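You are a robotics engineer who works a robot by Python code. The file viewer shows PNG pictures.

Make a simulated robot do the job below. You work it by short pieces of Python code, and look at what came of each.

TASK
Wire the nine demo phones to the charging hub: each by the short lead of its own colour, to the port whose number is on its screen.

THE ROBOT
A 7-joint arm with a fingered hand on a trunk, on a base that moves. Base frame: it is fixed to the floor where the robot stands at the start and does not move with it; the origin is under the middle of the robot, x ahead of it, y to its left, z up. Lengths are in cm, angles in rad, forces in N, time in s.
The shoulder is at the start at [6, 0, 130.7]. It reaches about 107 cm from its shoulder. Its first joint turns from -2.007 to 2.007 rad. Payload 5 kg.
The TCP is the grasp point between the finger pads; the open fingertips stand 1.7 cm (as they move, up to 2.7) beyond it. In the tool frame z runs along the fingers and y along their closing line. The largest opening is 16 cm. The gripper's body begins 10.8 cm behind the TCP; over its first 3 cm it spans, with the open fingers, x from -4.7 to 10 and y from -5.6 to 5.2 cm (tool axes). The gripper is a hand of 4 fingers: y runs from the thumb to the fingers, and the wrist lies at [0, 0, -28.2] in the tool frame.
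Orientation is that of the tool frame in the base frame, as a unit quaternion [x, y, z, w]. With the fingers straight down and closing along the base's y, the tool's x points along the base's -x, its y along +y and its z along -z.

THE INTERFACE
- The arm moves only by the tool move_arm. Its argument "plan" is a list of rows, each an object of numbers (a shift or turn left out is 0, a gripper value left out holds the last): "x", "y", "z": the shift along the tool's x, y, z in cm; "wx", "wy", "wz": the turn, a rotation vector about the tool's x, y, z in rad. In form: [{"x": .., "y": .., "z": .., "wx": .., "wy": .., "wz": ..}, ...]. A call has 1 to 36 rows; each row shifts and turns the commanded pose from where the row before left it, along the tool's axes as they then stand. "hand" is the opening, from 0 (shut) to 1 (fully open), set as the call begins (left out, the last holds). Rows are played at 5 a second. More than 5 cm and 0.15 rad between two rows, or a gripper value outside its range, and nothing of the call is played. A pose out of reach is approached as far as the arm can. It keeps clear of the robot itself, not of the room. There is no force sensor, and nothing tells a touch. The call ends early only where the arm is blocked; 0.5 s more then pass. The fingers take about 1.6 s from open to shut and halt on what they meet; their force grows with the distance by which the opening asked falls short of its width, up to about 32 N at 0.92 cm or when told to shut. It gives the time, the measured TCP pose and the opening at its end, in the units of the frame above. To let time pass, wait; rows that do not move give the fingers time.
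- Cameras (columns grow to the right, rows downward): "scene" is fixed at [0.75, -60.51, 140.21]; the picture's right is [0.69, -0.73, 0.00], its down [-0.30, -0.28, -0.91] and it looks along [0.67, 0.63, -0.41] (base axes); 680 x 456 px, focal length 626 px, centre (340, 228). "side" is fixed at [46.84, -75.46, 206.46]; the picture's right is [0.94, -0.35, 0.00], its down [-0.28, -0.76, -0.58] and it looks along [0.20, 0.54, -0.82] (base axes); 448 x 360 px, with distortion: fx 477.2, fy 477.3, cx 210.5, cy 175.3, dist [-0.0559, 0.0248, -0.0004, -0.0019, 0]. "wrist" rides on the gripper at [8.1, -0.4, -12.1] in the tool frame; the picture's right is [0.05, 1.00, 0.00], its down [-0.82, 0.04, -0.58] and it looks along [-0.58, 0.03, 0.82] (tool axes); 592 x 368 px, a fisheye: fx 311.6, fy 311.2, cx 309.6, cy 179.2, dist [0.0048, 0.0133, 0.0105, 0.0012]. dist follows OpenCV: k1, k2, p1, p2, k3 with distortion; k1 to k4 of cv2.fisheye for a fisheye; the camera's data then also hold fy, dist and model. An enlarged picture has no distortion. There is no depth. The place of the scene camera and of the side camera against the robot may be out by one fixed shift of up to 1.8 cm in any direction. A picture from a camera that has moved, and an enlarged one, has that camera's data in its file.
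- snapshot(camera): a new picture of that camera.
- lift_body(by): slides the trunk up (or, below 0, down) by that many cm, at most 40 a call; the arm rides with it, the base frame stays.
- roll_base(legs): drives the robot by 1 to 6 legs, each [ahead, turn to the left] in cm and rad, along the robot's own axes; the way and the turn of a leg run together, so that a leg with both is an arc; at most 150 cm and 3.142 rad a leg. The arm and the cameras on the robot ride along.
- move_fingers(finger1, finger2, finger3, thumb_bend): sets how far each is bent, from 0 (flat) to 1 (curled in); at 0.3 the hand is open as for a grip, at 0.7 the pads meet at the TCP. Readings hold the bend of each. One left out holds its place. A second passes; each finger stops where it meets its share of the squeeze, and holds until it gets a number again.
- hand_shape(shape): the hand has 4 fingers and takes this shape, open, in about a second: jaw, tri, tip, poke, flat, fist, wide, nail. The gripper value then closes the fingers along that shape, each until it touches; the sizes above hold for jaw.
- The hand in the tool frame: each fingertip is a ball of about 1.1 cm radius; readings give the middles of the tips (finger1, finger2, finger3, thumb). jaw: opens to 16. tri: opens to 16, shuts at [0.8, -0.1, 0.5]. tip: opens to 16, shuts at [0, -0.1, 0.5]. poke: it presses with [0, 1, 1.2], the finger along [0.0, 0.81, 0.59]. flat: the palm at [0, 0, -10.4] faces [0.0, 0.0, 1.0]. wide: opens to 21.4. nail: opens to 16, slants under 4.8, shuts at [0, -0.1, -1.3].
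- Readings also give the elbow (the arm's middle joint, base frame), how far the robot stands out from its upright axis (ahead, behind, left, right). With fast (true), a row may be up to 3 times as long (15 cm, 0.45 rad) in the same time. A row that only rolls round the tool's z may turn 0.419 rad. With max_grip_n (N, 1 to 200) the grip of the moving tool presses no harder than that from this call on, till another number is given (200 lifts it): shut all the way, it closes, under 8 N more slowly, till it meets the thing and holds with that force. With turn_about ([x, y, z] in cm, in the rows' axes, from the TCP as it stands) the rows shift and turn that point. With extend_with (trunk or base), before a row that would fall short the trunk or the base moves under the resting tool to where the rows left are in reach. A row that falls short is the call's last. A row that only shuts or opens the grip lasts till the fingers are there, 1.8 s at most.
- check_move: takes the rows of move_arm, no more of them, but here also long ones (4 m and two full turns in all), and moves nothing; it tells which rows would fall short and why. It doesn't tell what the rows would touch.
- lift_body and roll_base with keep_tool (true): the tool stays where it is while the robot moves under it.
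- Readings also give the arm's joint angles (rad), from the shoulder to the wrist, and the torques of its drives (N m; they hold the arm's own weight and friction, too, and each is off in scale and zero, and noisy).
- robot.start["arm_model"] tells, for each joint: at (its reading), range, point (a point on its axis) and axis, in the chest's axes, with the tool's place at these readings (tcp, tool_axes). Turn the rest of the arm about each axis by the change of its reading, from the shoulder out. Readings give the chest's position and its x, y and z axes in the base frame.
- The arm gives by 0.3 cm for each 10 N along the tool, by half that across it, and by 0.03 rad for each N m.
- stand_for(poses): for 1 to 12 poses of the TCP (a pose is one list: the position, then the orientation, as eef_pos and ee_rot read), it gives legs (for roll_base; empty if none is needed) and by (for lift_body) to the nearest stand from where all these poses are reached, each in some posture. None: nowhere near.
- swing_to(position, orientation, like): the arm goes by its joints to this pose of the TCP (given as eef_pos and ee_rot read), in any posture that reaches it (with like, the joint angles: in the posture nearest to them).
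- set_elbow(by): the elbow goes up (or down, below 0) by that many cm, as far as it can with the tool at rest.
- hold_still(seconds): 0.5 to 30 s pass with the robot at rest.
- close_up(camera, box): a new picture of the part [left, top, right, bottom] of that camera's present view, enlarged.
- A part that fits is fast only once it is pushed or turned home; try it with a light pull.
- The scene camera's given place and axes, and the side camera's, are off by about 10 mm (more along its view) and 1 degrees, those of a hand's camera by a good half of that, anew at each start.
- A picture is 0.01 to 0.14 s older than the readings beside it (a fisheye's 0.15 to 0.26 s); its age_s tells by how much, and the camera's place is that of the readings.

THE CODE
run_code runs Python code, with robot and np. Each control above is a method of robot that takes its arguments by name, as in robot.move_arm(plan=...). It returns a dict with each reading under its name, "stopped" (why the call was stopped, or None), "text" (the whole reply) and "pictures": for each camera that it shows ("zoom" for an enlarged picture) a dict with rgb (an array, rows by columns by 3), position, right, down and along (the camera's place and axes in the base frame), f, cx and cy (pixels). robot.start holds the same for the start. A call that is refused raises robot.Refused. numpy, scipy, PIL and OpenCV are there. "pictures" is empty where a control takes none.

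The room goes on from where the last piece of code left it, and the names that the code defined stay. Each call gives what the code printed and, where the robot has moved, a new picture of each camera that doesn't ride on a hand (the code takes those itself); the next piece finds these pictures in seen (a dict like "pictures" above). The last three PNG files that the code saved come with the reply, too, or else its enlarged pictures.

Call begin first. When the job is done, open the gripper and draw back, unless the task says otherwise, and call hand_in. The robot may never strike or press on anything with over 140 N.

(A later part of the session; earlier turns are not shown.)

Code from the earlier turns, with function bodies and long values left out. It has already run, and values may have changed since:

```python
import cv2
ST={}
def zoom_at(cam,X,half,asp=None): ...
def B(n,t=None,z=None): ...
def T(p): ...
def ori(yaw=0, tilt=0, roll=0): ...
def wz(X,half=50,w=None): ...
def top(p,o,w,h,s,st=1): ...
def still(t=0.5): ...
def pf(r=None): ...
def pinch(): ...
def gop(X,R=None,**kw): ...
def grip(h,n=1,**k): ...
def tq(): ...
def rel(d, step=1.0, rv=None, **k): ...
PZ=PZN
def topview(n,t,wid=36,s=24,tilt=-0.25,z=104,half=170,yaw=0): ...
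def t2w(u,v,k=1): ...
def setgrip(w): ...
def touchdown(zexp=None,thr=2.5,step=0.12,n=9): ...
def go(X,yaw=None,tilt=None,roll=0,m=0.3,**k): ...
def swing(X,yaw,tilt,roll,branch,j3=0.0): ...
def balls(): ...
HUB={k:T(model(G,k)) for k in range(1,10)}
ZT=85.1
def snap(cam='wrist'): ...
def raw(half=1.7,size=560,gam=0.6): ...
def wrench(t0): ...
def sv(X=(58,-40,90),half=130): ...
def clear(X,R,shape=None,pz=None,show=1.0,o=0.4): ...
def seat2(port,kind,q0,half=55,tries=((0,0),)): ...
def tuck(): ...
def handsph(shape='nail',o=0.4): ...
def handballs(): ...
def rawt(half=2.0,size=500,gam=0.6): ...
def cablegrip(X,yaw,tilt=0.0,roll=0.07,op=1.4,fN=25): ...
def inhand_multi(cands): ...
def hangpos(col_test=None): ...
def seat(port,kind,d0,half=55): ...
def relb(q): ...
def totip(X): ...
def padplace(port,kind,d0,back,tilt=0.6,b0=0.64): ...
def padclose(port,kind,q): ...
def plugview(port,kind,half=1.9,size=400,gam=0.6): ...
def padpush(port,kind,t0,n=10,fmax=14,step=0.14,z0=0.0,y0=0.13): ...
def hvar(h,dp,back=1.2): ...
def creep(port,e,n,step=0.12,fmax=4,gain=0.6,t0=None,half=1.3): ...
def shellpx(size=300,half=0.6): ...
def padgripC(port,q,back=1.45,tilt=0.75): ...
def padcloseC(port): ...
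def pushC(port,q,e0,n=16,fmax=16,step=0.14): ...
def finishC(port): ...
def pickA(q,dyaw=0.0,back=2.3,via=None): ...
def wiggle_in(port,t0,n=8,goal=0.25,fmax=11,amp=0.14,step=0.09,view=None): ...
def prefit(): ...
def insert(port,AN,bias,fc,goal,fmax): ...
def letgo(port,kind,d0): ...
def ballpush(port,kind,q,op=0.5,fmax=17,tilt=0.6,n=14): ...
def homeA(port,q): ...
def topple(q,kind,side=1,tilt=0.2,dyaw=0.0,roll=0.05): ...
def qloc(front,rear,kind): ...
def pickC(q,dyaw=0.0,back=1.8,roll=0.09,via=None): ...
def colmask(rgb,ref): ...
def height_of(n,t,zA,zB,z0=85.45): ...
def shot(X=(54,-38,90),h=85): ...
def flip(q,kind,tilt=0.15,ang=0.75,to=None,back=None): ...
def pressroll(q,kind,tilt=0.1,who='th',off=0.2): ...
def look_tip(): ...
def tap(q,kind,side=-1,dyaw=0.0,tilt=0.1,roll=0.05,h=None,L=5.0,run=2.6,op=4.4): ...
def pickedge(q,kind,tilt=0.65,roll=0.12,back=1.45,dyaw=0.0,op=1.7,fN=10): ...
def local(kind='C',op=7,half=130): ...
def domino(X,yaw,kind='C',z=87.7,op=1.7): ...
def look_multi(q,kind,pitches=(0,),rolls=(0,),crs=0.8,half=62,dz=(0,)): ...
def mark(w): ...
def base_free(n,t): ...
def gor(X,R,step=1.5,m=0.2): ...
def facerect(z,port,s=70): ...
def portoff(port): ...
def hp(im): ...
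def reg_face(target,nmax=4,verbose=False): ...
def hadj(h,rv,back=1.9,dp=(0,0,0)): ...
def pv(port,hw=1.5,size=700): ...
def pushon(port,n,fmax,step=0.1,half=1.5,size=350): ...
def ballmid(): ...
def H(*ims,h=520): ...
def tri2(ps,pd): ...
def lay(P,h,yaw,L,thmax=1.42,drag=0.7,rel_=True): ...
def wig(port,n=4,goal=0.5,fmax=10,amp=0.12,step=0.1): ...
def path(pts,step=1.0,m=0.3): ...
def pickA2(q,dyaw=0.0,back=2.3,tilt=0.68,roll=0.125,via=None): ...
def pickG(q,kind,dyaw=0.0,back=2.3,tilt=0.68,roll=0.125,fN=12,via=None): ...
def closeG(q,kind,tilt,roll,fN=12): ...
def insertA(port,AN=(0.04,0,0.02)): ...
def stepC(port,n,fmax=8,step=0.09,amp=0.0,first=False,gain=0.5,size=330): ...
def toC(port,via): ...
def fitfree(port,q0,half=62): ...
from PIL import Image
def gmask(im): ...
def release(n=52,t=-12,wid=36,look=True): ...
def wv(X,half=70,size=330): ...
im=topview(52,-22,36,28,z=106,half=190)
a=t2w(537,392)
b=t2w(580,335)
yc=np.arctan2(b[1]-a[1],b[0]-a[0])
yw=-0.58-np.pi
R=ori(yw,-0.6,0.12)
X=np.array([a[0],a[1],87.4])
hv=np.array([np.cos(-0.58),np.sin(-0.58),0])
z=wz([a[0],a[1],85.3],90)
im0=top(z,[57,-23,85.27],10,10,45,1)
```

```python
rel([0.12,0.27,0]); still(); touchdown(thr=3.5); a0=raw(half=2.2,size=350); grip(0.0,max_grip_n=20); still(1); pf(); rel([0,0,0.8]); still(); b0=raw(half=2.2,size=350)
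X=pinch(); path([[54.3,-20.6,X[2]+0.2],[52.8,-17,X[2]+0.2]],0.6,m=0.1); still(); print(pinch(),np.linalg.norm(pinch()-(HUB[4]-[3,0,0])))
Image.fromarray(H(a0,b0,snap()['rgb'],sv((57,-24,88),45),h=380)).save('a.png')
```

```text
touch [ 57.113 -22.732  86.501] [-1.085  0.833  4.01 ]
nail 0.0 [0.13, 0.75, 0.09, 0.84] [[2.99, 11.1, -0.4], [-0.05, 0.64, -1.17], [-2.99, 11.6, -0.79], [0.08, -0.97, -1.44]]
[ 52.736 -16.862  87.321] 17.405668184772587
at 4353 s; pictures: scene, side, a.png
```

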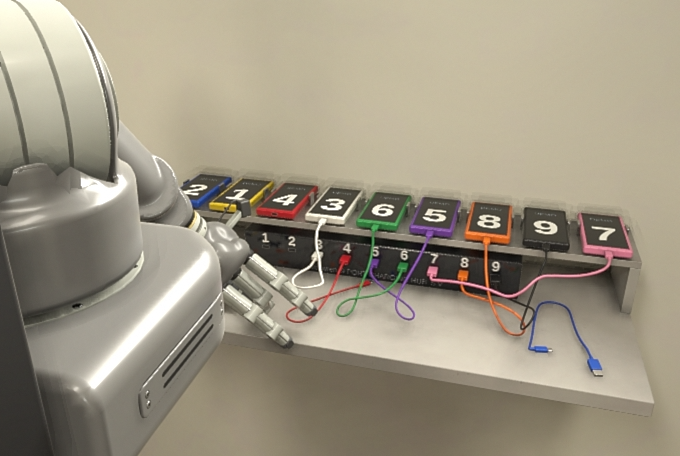

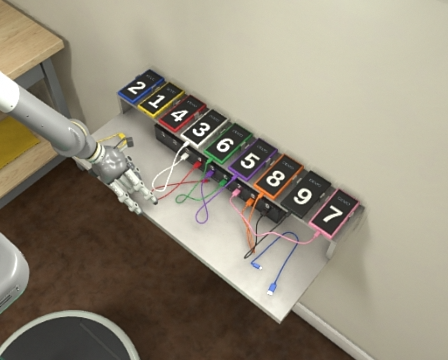

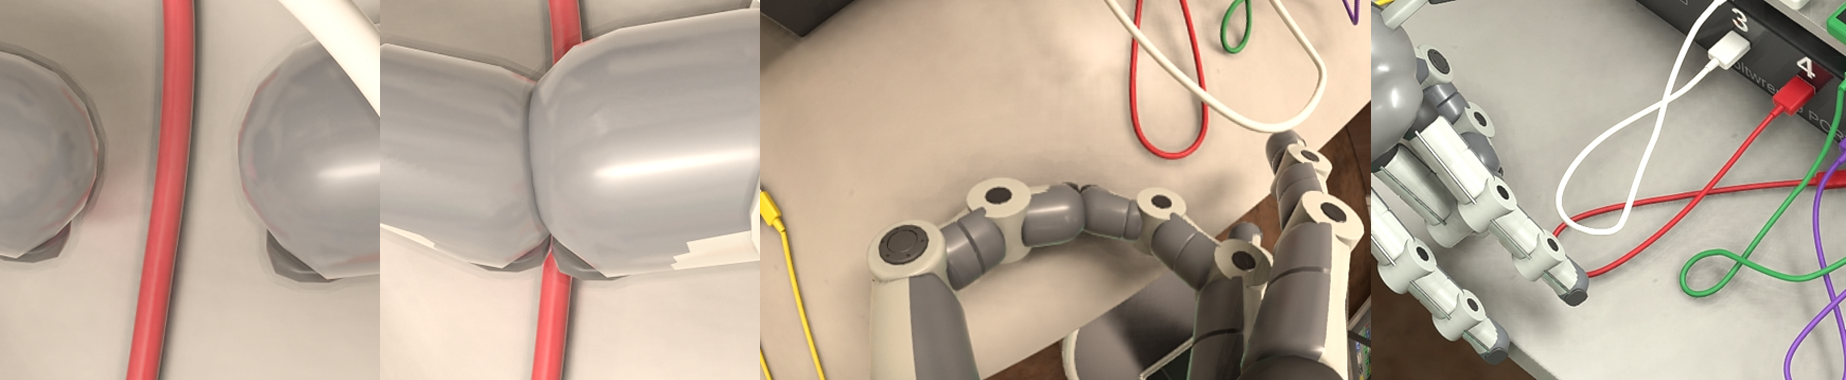

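```python
grip(1.5/16,max_grip_n=200); still(); R=ori(yw,-0.18,0.05); X=np.array([57.1,-22.9,87.3])
gop(X-hv*7+[0,0,0.2],R,step=1.0,astep=0.06); gop(X,R,step=0.8); still(); snap(); rel(X-pinch()); still()
z=wz([57,-23,85.3],90); print(pinch(),[T(b[0]).round(2) for b in balls()])
Image.fromarray(H(raw(half=2.6,size=450),z['rgb'][::-1,::-1],sv((55,-24,88),45),h=450)).save('a.png')
```

```text
[ 57.008 -22.772  87.39 ] [array([ 56.02, -24.29,  87.39]), array([ 58.  , -21.18,  87.38])]
at 4363 s; pictures: scene, side, a.png
```

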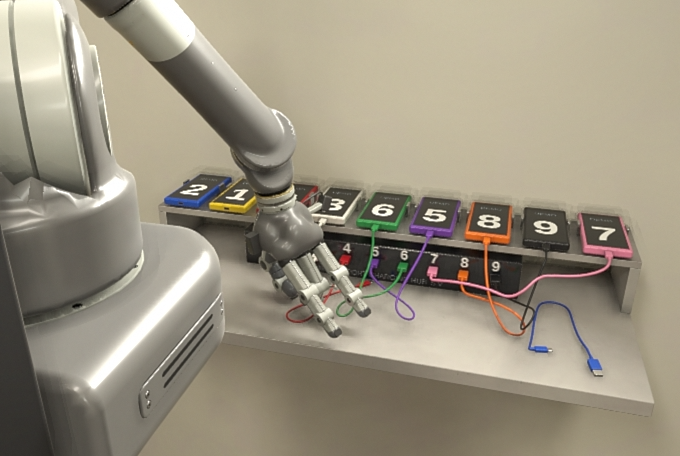

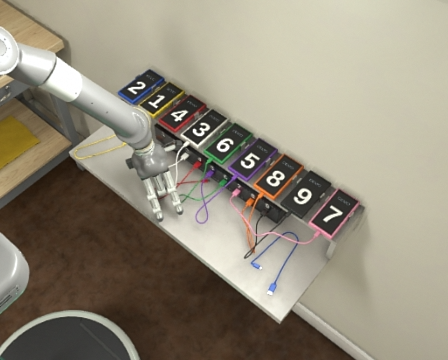

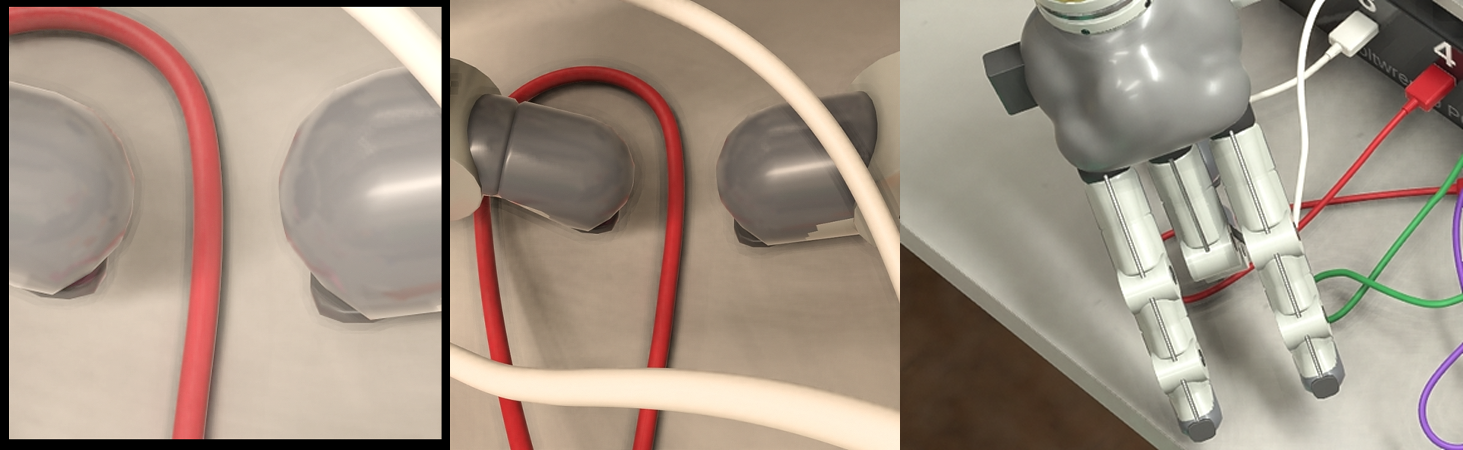

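```python
rel(hv*0.6+[0,0,-0.25]); still(); touchdown(thr=4.5); a0=raw(half=2.2,size=350); grip(0.0,max_grip_n=20); still(1); pf(); rel([0,0,0.9]); still(); b0=raw(half=2.2,size=350)
X=pinch(); path([[54.5,-20.7,X[2]+0.3],[52.8,-17,X[2]+0.3]],0.6,m=0.1); still(); print(pinch(),np.linalg.norm(pinch()-(HUB[4]-[3,0,0])))
Image.fromarray(H(a0,b0,snap()['rgb'],sv((57,-24,88),45),h=380)).save('a.png')
```

```text
touch [ 57.428 -22.975  86.133] [ 0.035 -0.472  6.625]
nail 0.02 [0.16, 0.76, 0.09, 0.86] [[2.98, 10.65, -0.02], [0.0, 0.61, -1.13], [-3.0, 11.6, -0.82], [-0.01, -1.15, -1.43]]
[ 52.757 -16.947  87.053] 17.362483205459316
at 4379 s; pictures: scene, side, a.png
```

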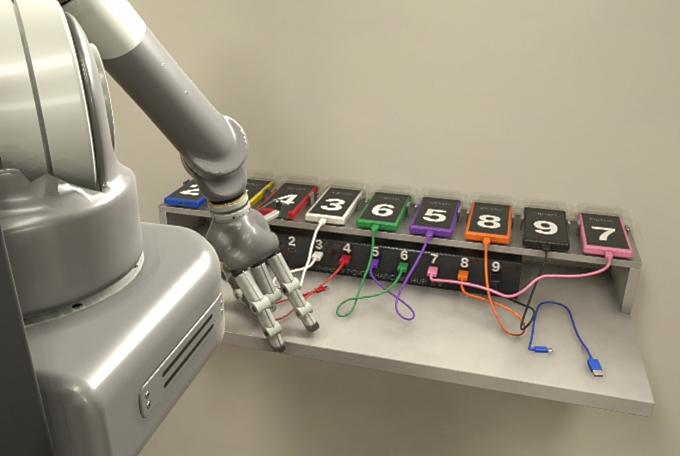

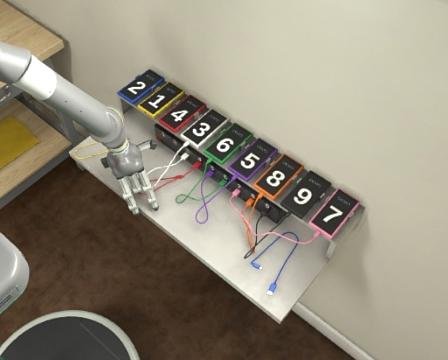

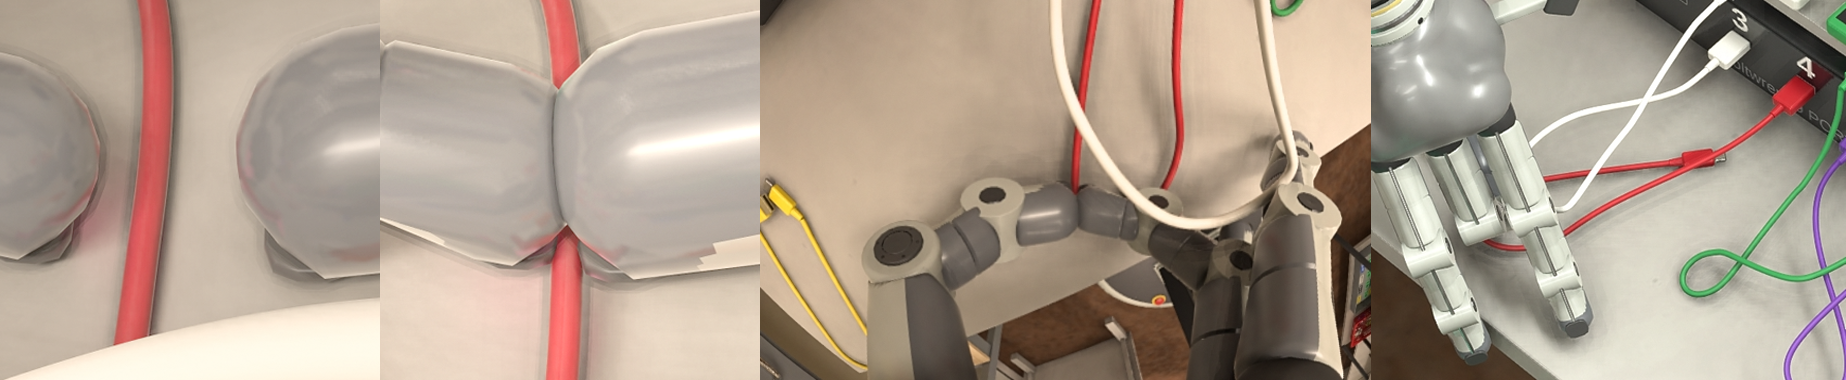

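```python
t0=tq()
go([53.5,-15.3,87.7],yw+0.35,-0.1,0.16,step=0.5,astep=0.04,m=0.1); still(); a=sv((57,-20,88),55); print(wrench(t0).round(1))
go([55,-13.8,88.0],yw+0.85,-0.1,0.22,step=0.5,astep=0.04,m=0.1); still(); print(wrench(t0).round(1),ST['r']['joint angles'])
Image.fromarray(H(a,sv((57,-20,88),55),zoom_at('scene',B([58,-20,88]),70)['rgb'],h=420)).save('a.png'); Image.fromarray(snap()['rgb']).save('b.png')
```

```text
[-0.6 -0.5 -3.4  0.1 -0.3  0.1]
[-1.7 -1.2 -1.5  0.  -0.3  0. ] [-0.73, 1.087, -0.569, 1.801, 0.667, 0.433, 0.927]
at 4386 s; pictures: scene, side, a.png, b.png
```

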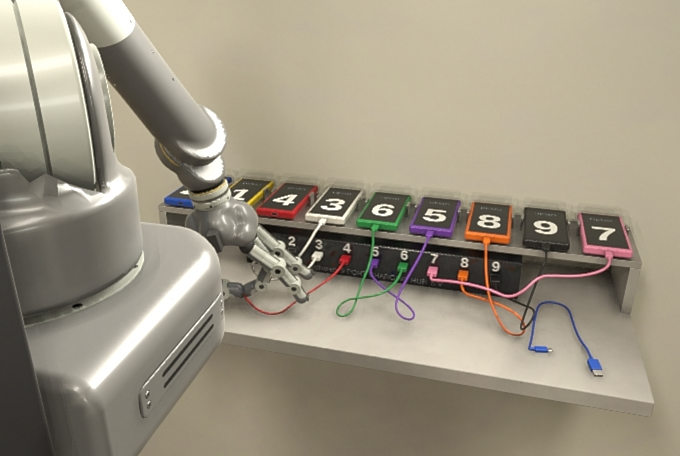

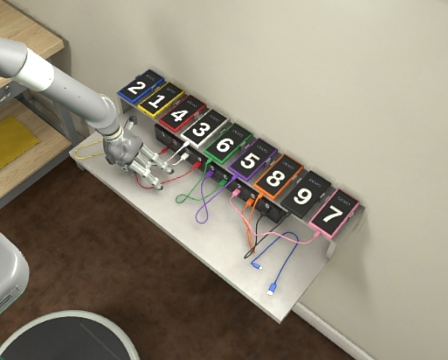

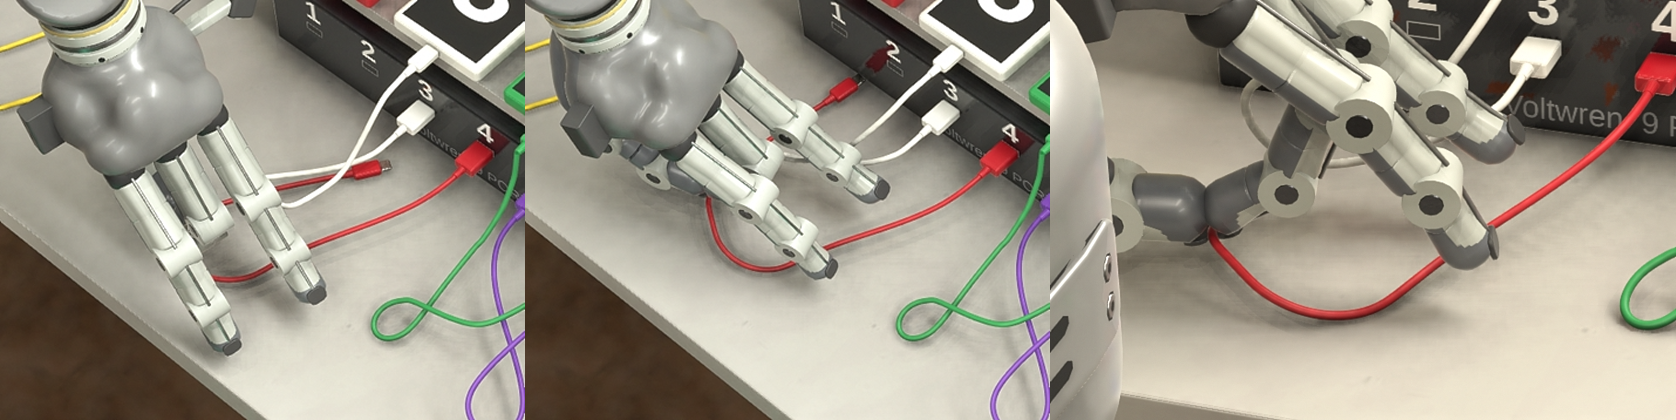

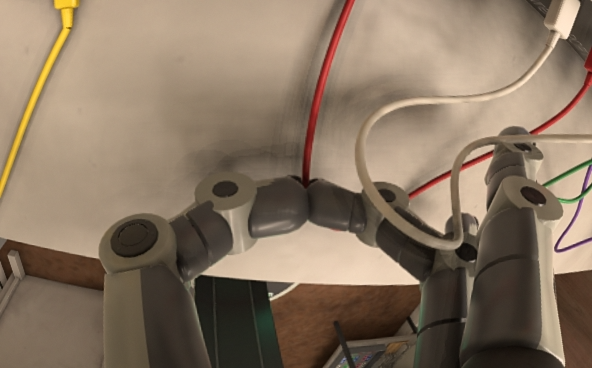

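```python
go([53.3,-14.8,88.0],yw+1.1,-0.1,0.22,step=0.4,astep=0.04,m=0.1); go([51.2,-16.0,87.7],yw+1.25,-0.05,0.2,step=0.4,astep=0.04,m=0.1); still(); print(wrench(t0).round(1),ST['r']['joint angles'],np.linalg.norm(pinch()-(HUB[4]-[3,0,0])))
Image.fromarray(H(sv((57,-18,88),55),zoom_at('scene',B([58,-20,88]),70)['rgb'],snap()['rgb'],h=400)).save('a.png')
```

```text
[-0.1 -1.1  4.1 -2.   0.7 -0.6] [-0.515, 0.962, -0.342, 1.955, 0.576, 0.204, 0.586] 19.139480073409807
at 4390 s; pictures: scene, side, a.png
```

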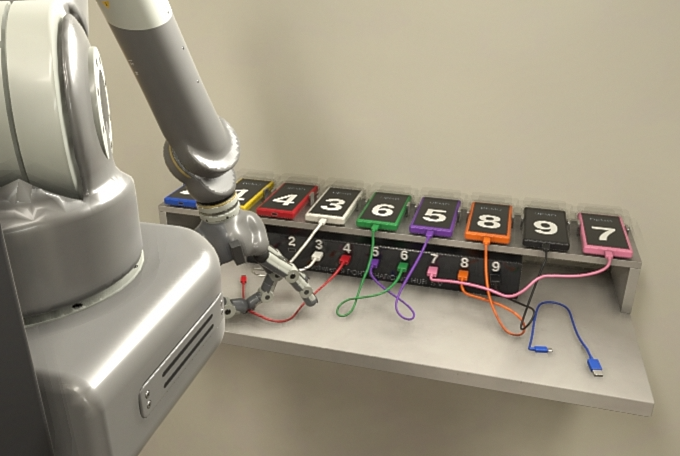

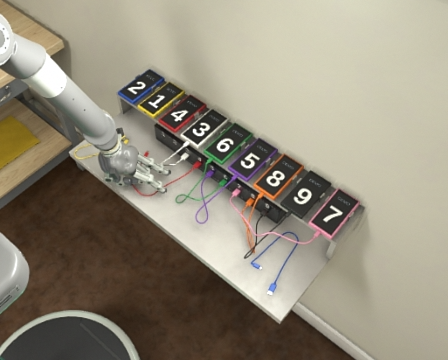

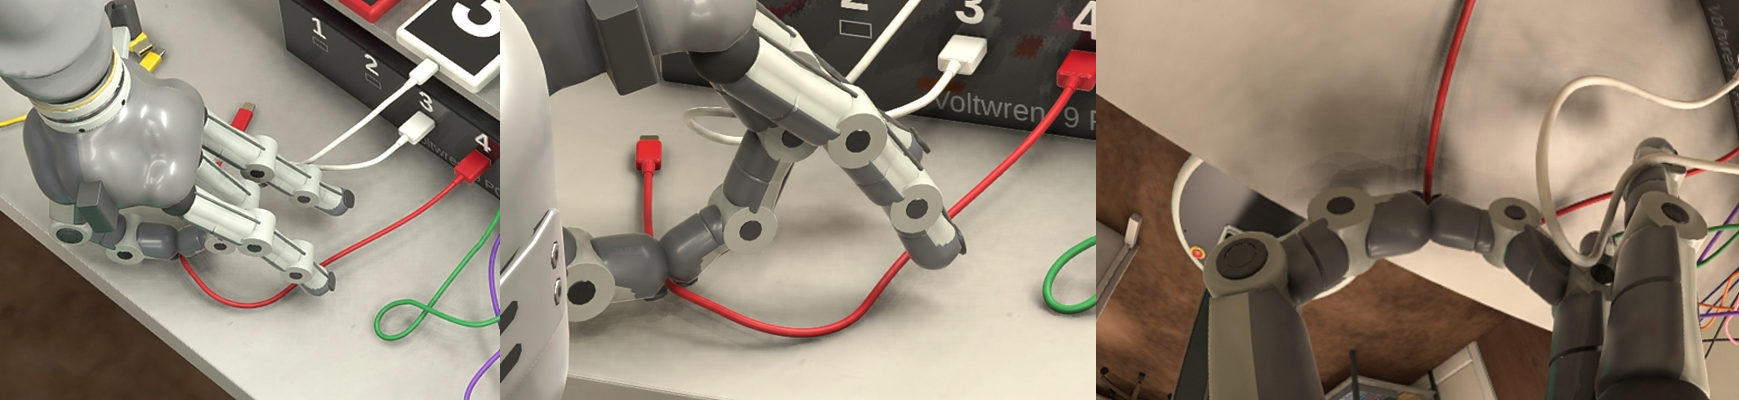

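```python
go([51.2,-16.0,87.2],yw+1.25,-0.05,0.16,step=0.4,astep=0.04,m=0.05); still(); grip(1.5/16,max_grip_n=200); still(0.8); rel([0,0,1.6],0.6); still(); a=sv((57,-20,88),55)
go([47,-19,89.3],yw+0.7,-0.1,0.12,step=0.7,astep=0.05); still(); b=sv((57,-20,88),55); w=snap()['rgb']
Image.fromarray(H(a,b,w,h=400)).save('a.png')
```

```text
at 4399 s; pictures: scene, side, a.png
```

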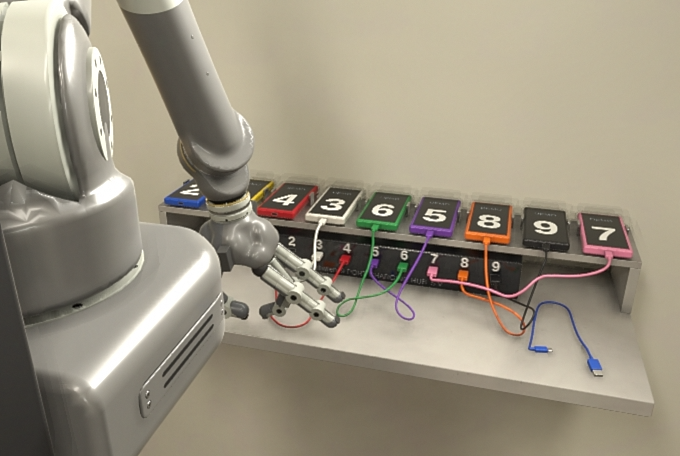

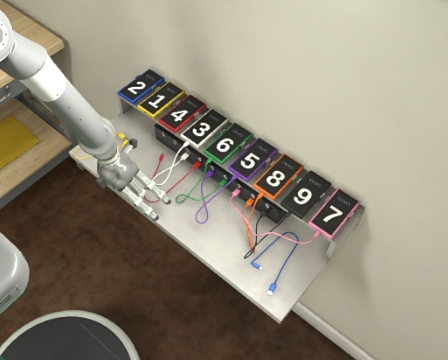

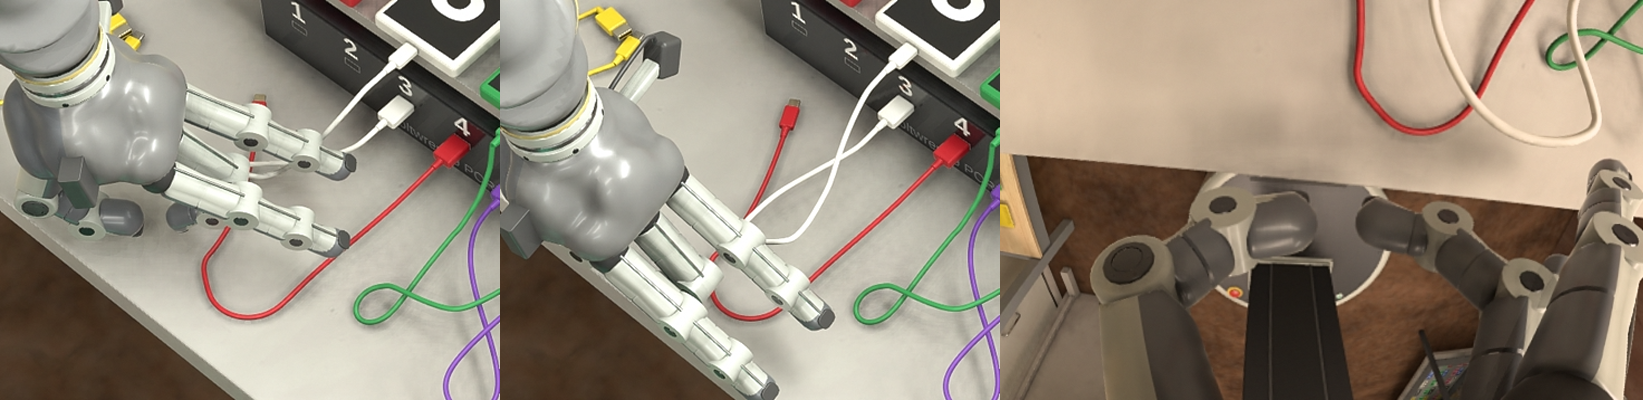

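```python
go([45,-19,93],yw+0.7,0,0,step=1.5); go([47,-18,103],yw+0.7,0,0,step=3); go([52,-15,104],0,0,0,step=3); setgrip(14); im=topview(52,-15,36,28,z=106,half=190); ST['yaw']=0
Image.fromarray(im).save('a.png'); print(ST['r']['joint angles'])
```

```text
[0.0, 0.714, 0.169, 1.662, -0.405, 1.199, -1.681]
at 4411 s; pictures: scene, side, a.png
```

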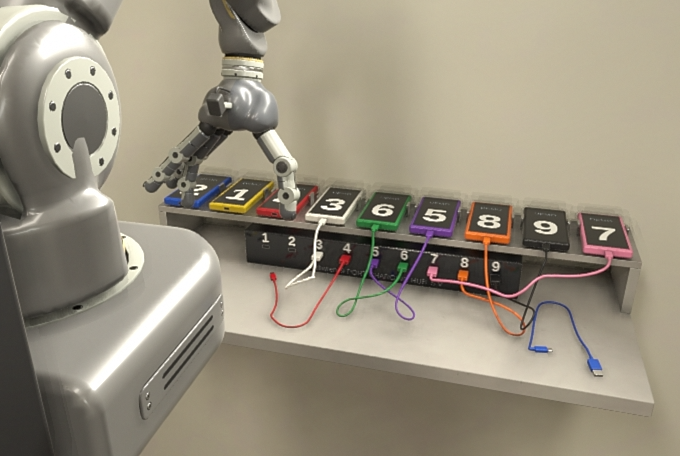

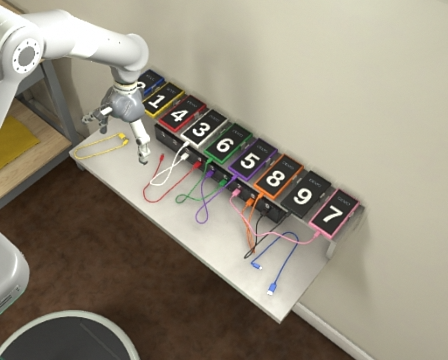

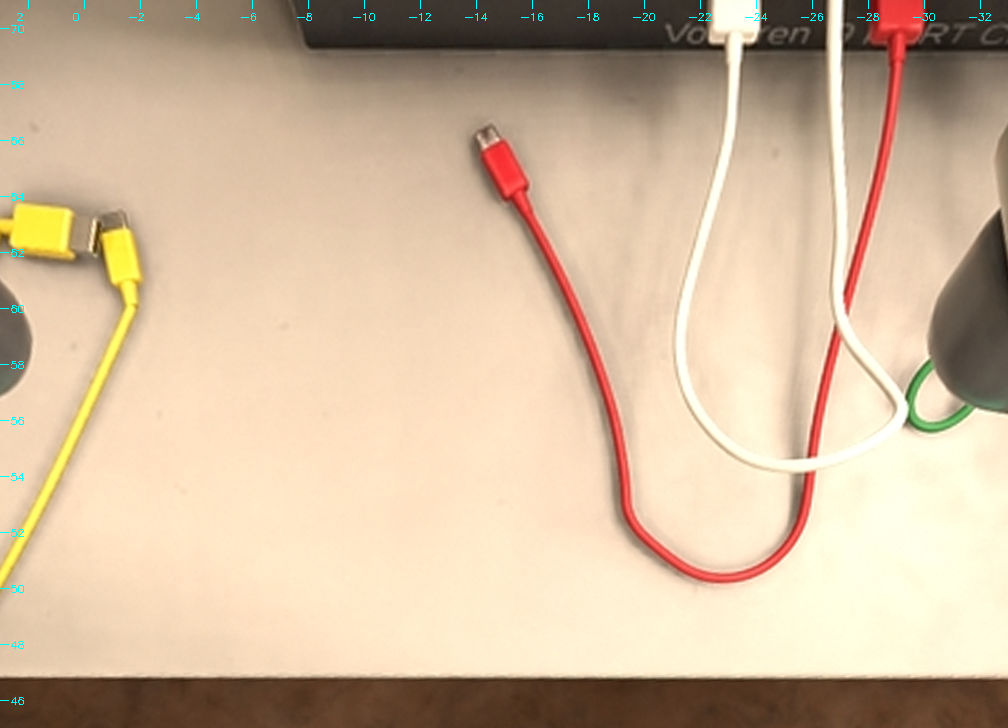

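```python
a=t2w(622,462); print(a); setgrip(1.5); R=ori(0.1,0.12,0.06); X=np.array([a[0],a[1],87.3])
go([49,-15,98],0.1,0.1,0.05,step=3); go([50,-17,87.6],0.1,0.12,0.06,step=2); gop(X,R,step=0.8); still(); snap(); rel(X-pinch()); still()
touchdown(thr=4.5,n=12); a0=raw(half=2.2,size=350); grip(0.0,max_grip_n=20); still(1); pf(); rel([0,0,0.9]); still(); b0=raw(half=2.2,size=350)
go([53.5,-17,87.3],0.55,0.05,0.1,step=0.5,astep=0.04,m=0.05); go([51.8,-15.8,87.2],1.1,0.0,0.05,step=0.4,astep=0.04,m=0.05); still(); print(np.linalg.norm(pinch()-(HUB[4]-[3,0,0])),ST['r']['joint angles'])
Image.fromarray(H(a0,b0,snap()['rgb'][::-1,::-1],sv((57,-16,88),55),h=380)).save('a.png')
```

```text
[ 54.5   -19.214]
touch [ 54.406 -19.324  86.273] [ 0.029 -1.458  7.139]
nail 0.0 [0.12, 0.76, 0.19, 0.86] [[3.0, 11.3, -0.49], [-0.07, 0.54, -1.03], [-3.06, 10.38, -0.01], [0.05, -1.17, -1.41]]
18.64972781194017 [0.155, 1.018, 0.339, 1.78, -0.735, 0.565, -2.217]
at 4441 s; pictures: scene, side, a.png
```

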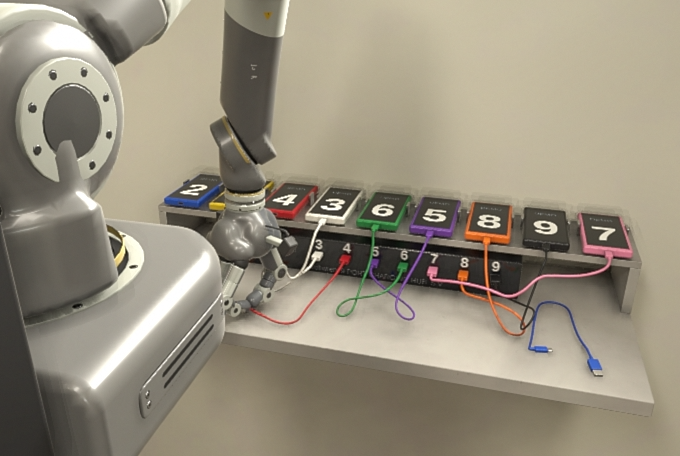

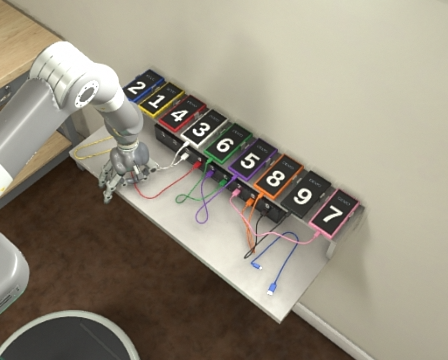

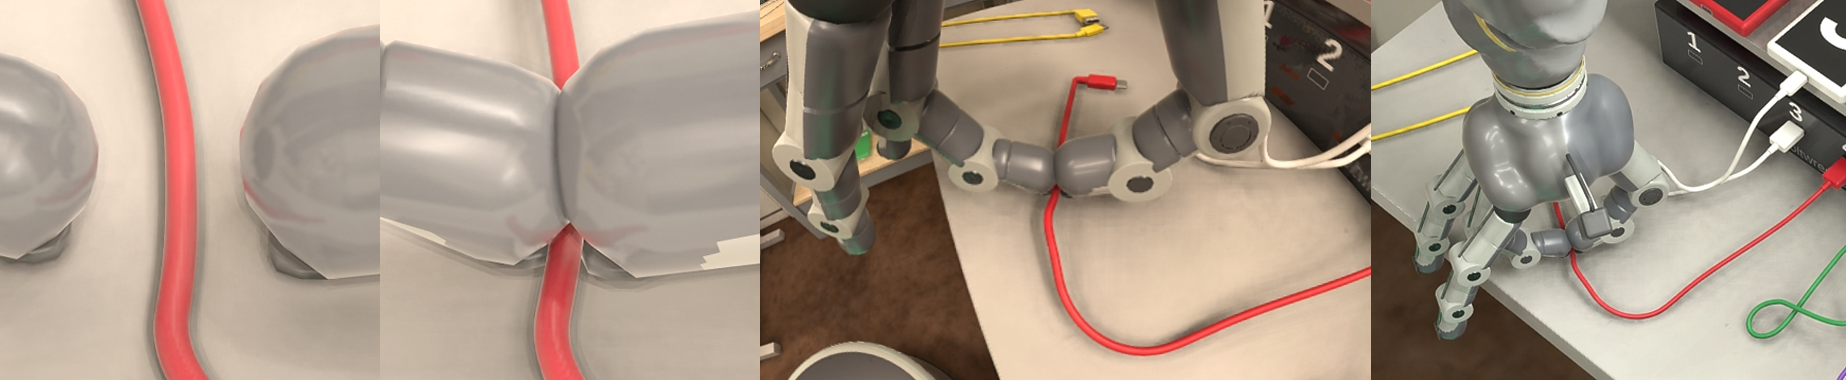

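```python
ims=[]
for X,y in (([51.3,-16.8,87.2],0.95),([50.8,-17.8,87.2],0.82),([50.3,-18.8,87.2],0.72)):
    go(X,y,0,0.06,step=0.4,astep=0.04,m=0.05); still(); z=wz([59,-11,85.4],120); ims.append(top(z,[58,-11,85.4],14,14,30,2))
Image.fromarray(H(*ims,h=420)).save('a.png')
```

```text
at 4446 s; pictures: scene, side, a.png
```

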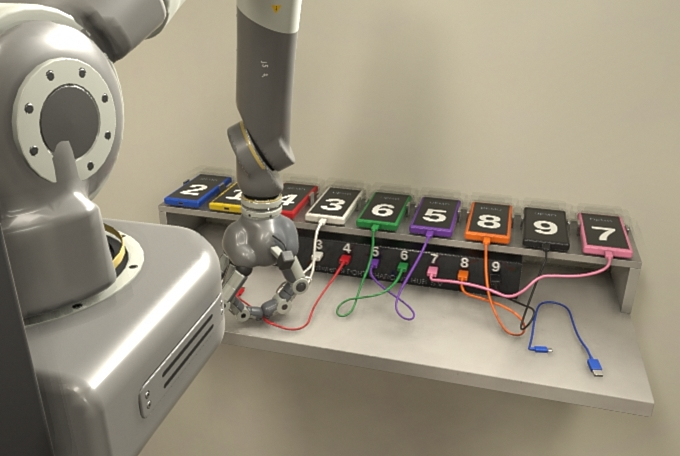

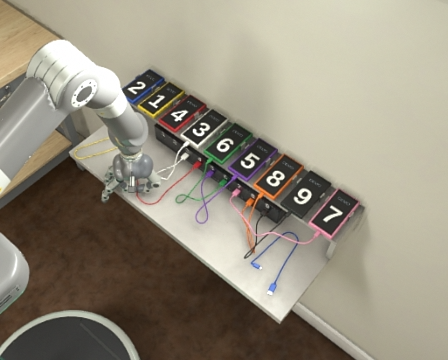

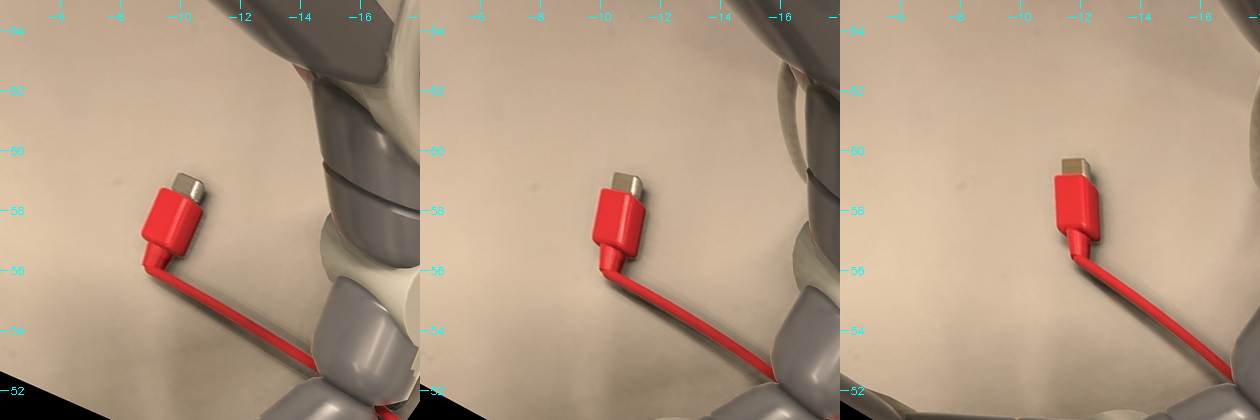

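```python
go([49.8,-20.0,86.9],0.7,0,0.06,step=0.4,astep=0.04,m=0.05); still(); grip(1.5/16,max_grip_n=200); still(0.8); rel([0,0,1.6],0.6); go([46,-19,90],0.6,0.1,0.05,step=1); go([48,-16,102],0.3,0,0,step=3)
go([52,-15,104],0,0,0,step=3); setgrip(14); im=topview(52,-15,36,28,z=106,half=190); ST['yaw']=0
Image.fromarray(im).save('a.png'); print(ST['r']['joint angles'])
```

```text
[0.016, 0.716, 0.194, 1.667, -0.426, 1.192, -1.663]
at 4457 s; pictures: scene, side, a.png
```

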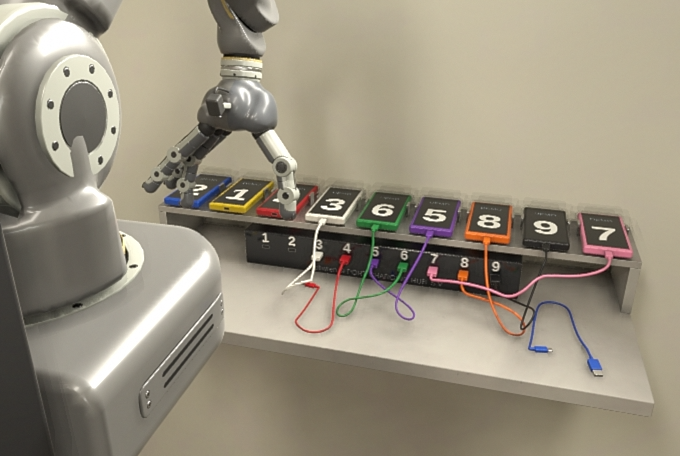

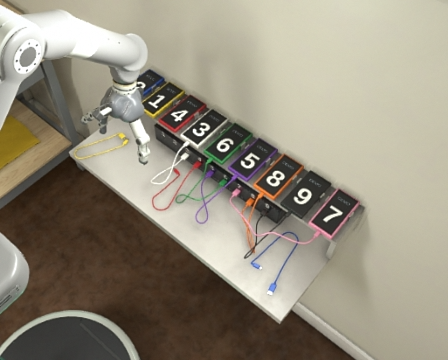

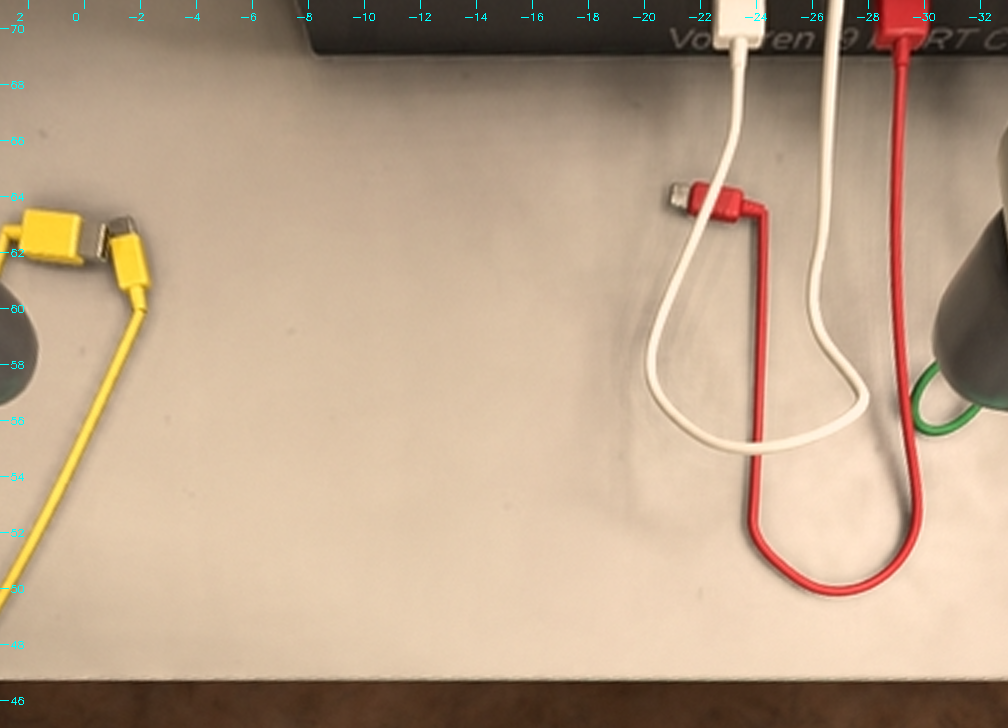

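```python
a=t2w(756,497); print(a); setgrip(1.5); go([47,-20,106],0,0,0,step=3); swing([47,-20,106],0,0,0,-1,j3=-0.5)
R=ori(0.0,0.15,0.05); X=np.array([a[0],a[1],87.3])
go([47,-23.5,96],0.0,0.15,0.05,step=3); go([48,-24,87.6],0.0,0.15,0.05,step=2); gop(X,R,step=0.8); still(); snap(); rel(X-pinch()); still(); print(ST['r']['joint angles'])
Image.fromarray(H(raw(half=2.6,size=450),snap()['rgb'][::-1,::-1],h=450)).save('a.png')
```

```text
[ 53.25 -24.  ]
like [-0.49  0.52 -0.5   2.08 -2.54 -0.74  1.5 ]
None
pinch [ 47.112 -19.963 105.97 ] yaw,tilt,roll [-0.001  0.002 -0.   ] j [-0.52, 0.531, -0.532, 2.08, -2.505, -0.744, 1.475] t 4466.9
[-0.063, 0.942, -0.129, 1.916, -2.258, -0.236, 0.85]
at 4473 s; pictures: scene, side, a.png
```

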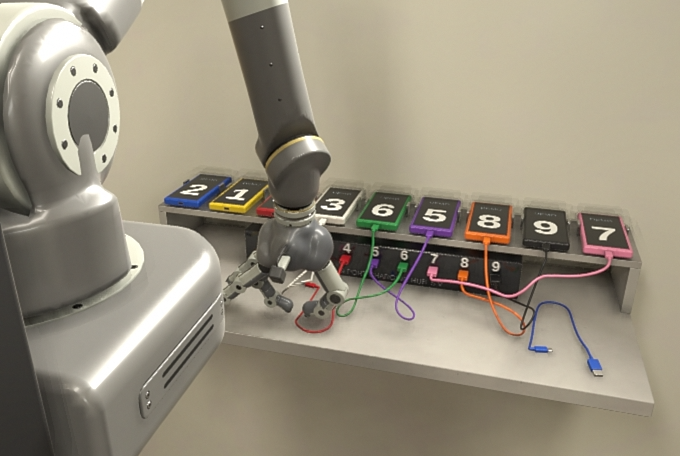

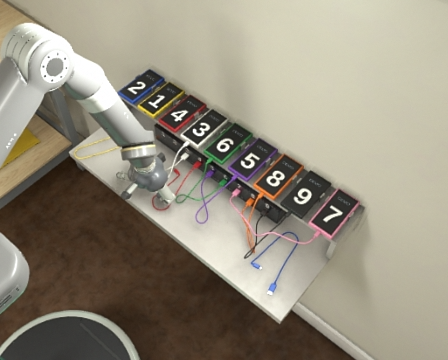

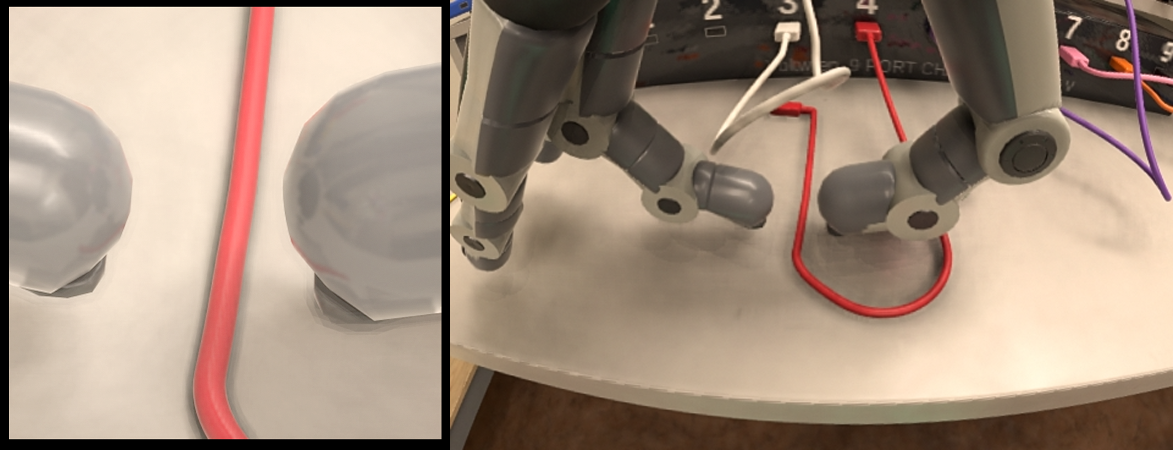

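```python
rel([1.5,-0.15,-0.2]); still(); touchdown(thr=4.5,n=12); grip(0.0,max_grip_n=22); still(1); pf(); rel([0,0,0.9]); still(); b0=raw(half=2.2,size=380)
AB=HUB[4]-[3,0,0]
go([49,-22.5,87.6],0.05,0.05,0.08,step=0.6,astep=0.05,m=0.05); go([48.5,-18,88.5],0.6,0,0.05,step=0.6,astep=0.05); still(); a=sv((55,-18,88),60)
go([49.3,-14.8,91.0],1.5,0,0,step=0.5,astep=0.06); still(); print(np.linalg.norm(pinch()-AB),ST['r']['joint angles'])
Image.fromarray(H(b0,a,sv((55,-16,88),60),snap()['rgb'][::-1,::-1],h=380)).save('a.png')
```

```text
touch [ 54.805 -24.172  86.161] [-0.897 -1.881  5.282]
nail 0.0 [0.09, 0.76, 0.19, 0.86] [[2.95, 11.53, -0.73], [-0.04, 0.68, -1.09], [-3.02, 10.4, 0.03], [-0.05, -1.17, -1.32]]
21.337055113695694 [-0.407, 0.873, -0.29, 1.936, -2.44, -0.48, -0.105]
at 4496 s; pictures: scene, side, a.png
```

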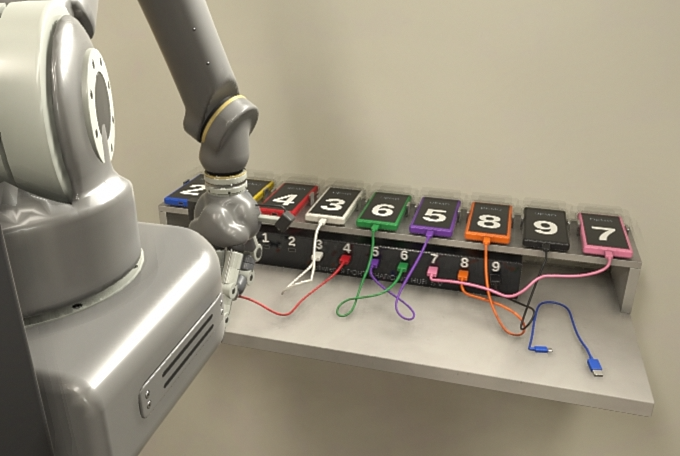

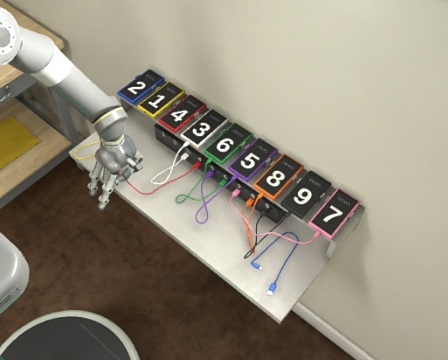

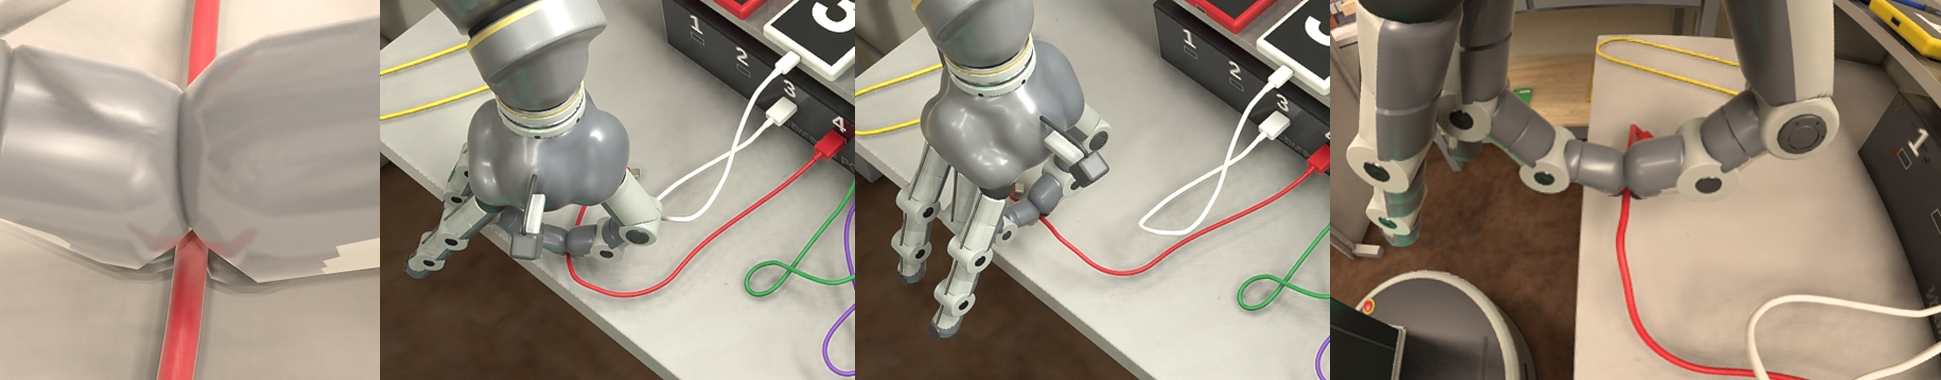

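```python
go([50.3,-13.6,94.0],1.7,0,0,step=0.5,astep=0.06); go([50.3,-13.3,94.0],2.4,0,0,step=0.5,astep=0.07); still(); t0=tq(); u=(pinch()-AB)/np.linalg.norm(pinch()-AB); ims=[]
for i in range(3):
    if i: rel(u*0.6,0.3); still()
    print(np.linalg.norm(pinch()-AB).round(2),wrench(t0).round(1)); ims.append(np.vstack([cv2.resize(sv((56,-19,90),55),(560,450)),cv2.resize(zoom_at('scene',B([57,-19,90]),70)['rgb'],(560,375))]))
Image.fromarray(np.hstack(ims)).save('a.png'); print(ST['r']['joint angles'])
```

```text
21.96 [-0. -0. -0. -0. -0. -0.]
22.41 [-1.2 -0.   0.5 -0.1 -0.3 -0. ]
23.13 [-1.6  0.1  1.5 -0.2 -0.5 -0. ]
[-0.475, 0.81, -0.326, 1.936, -2.464, -0.559, -0.897]
at 4504 s; pictures: scene, side, a.png
```

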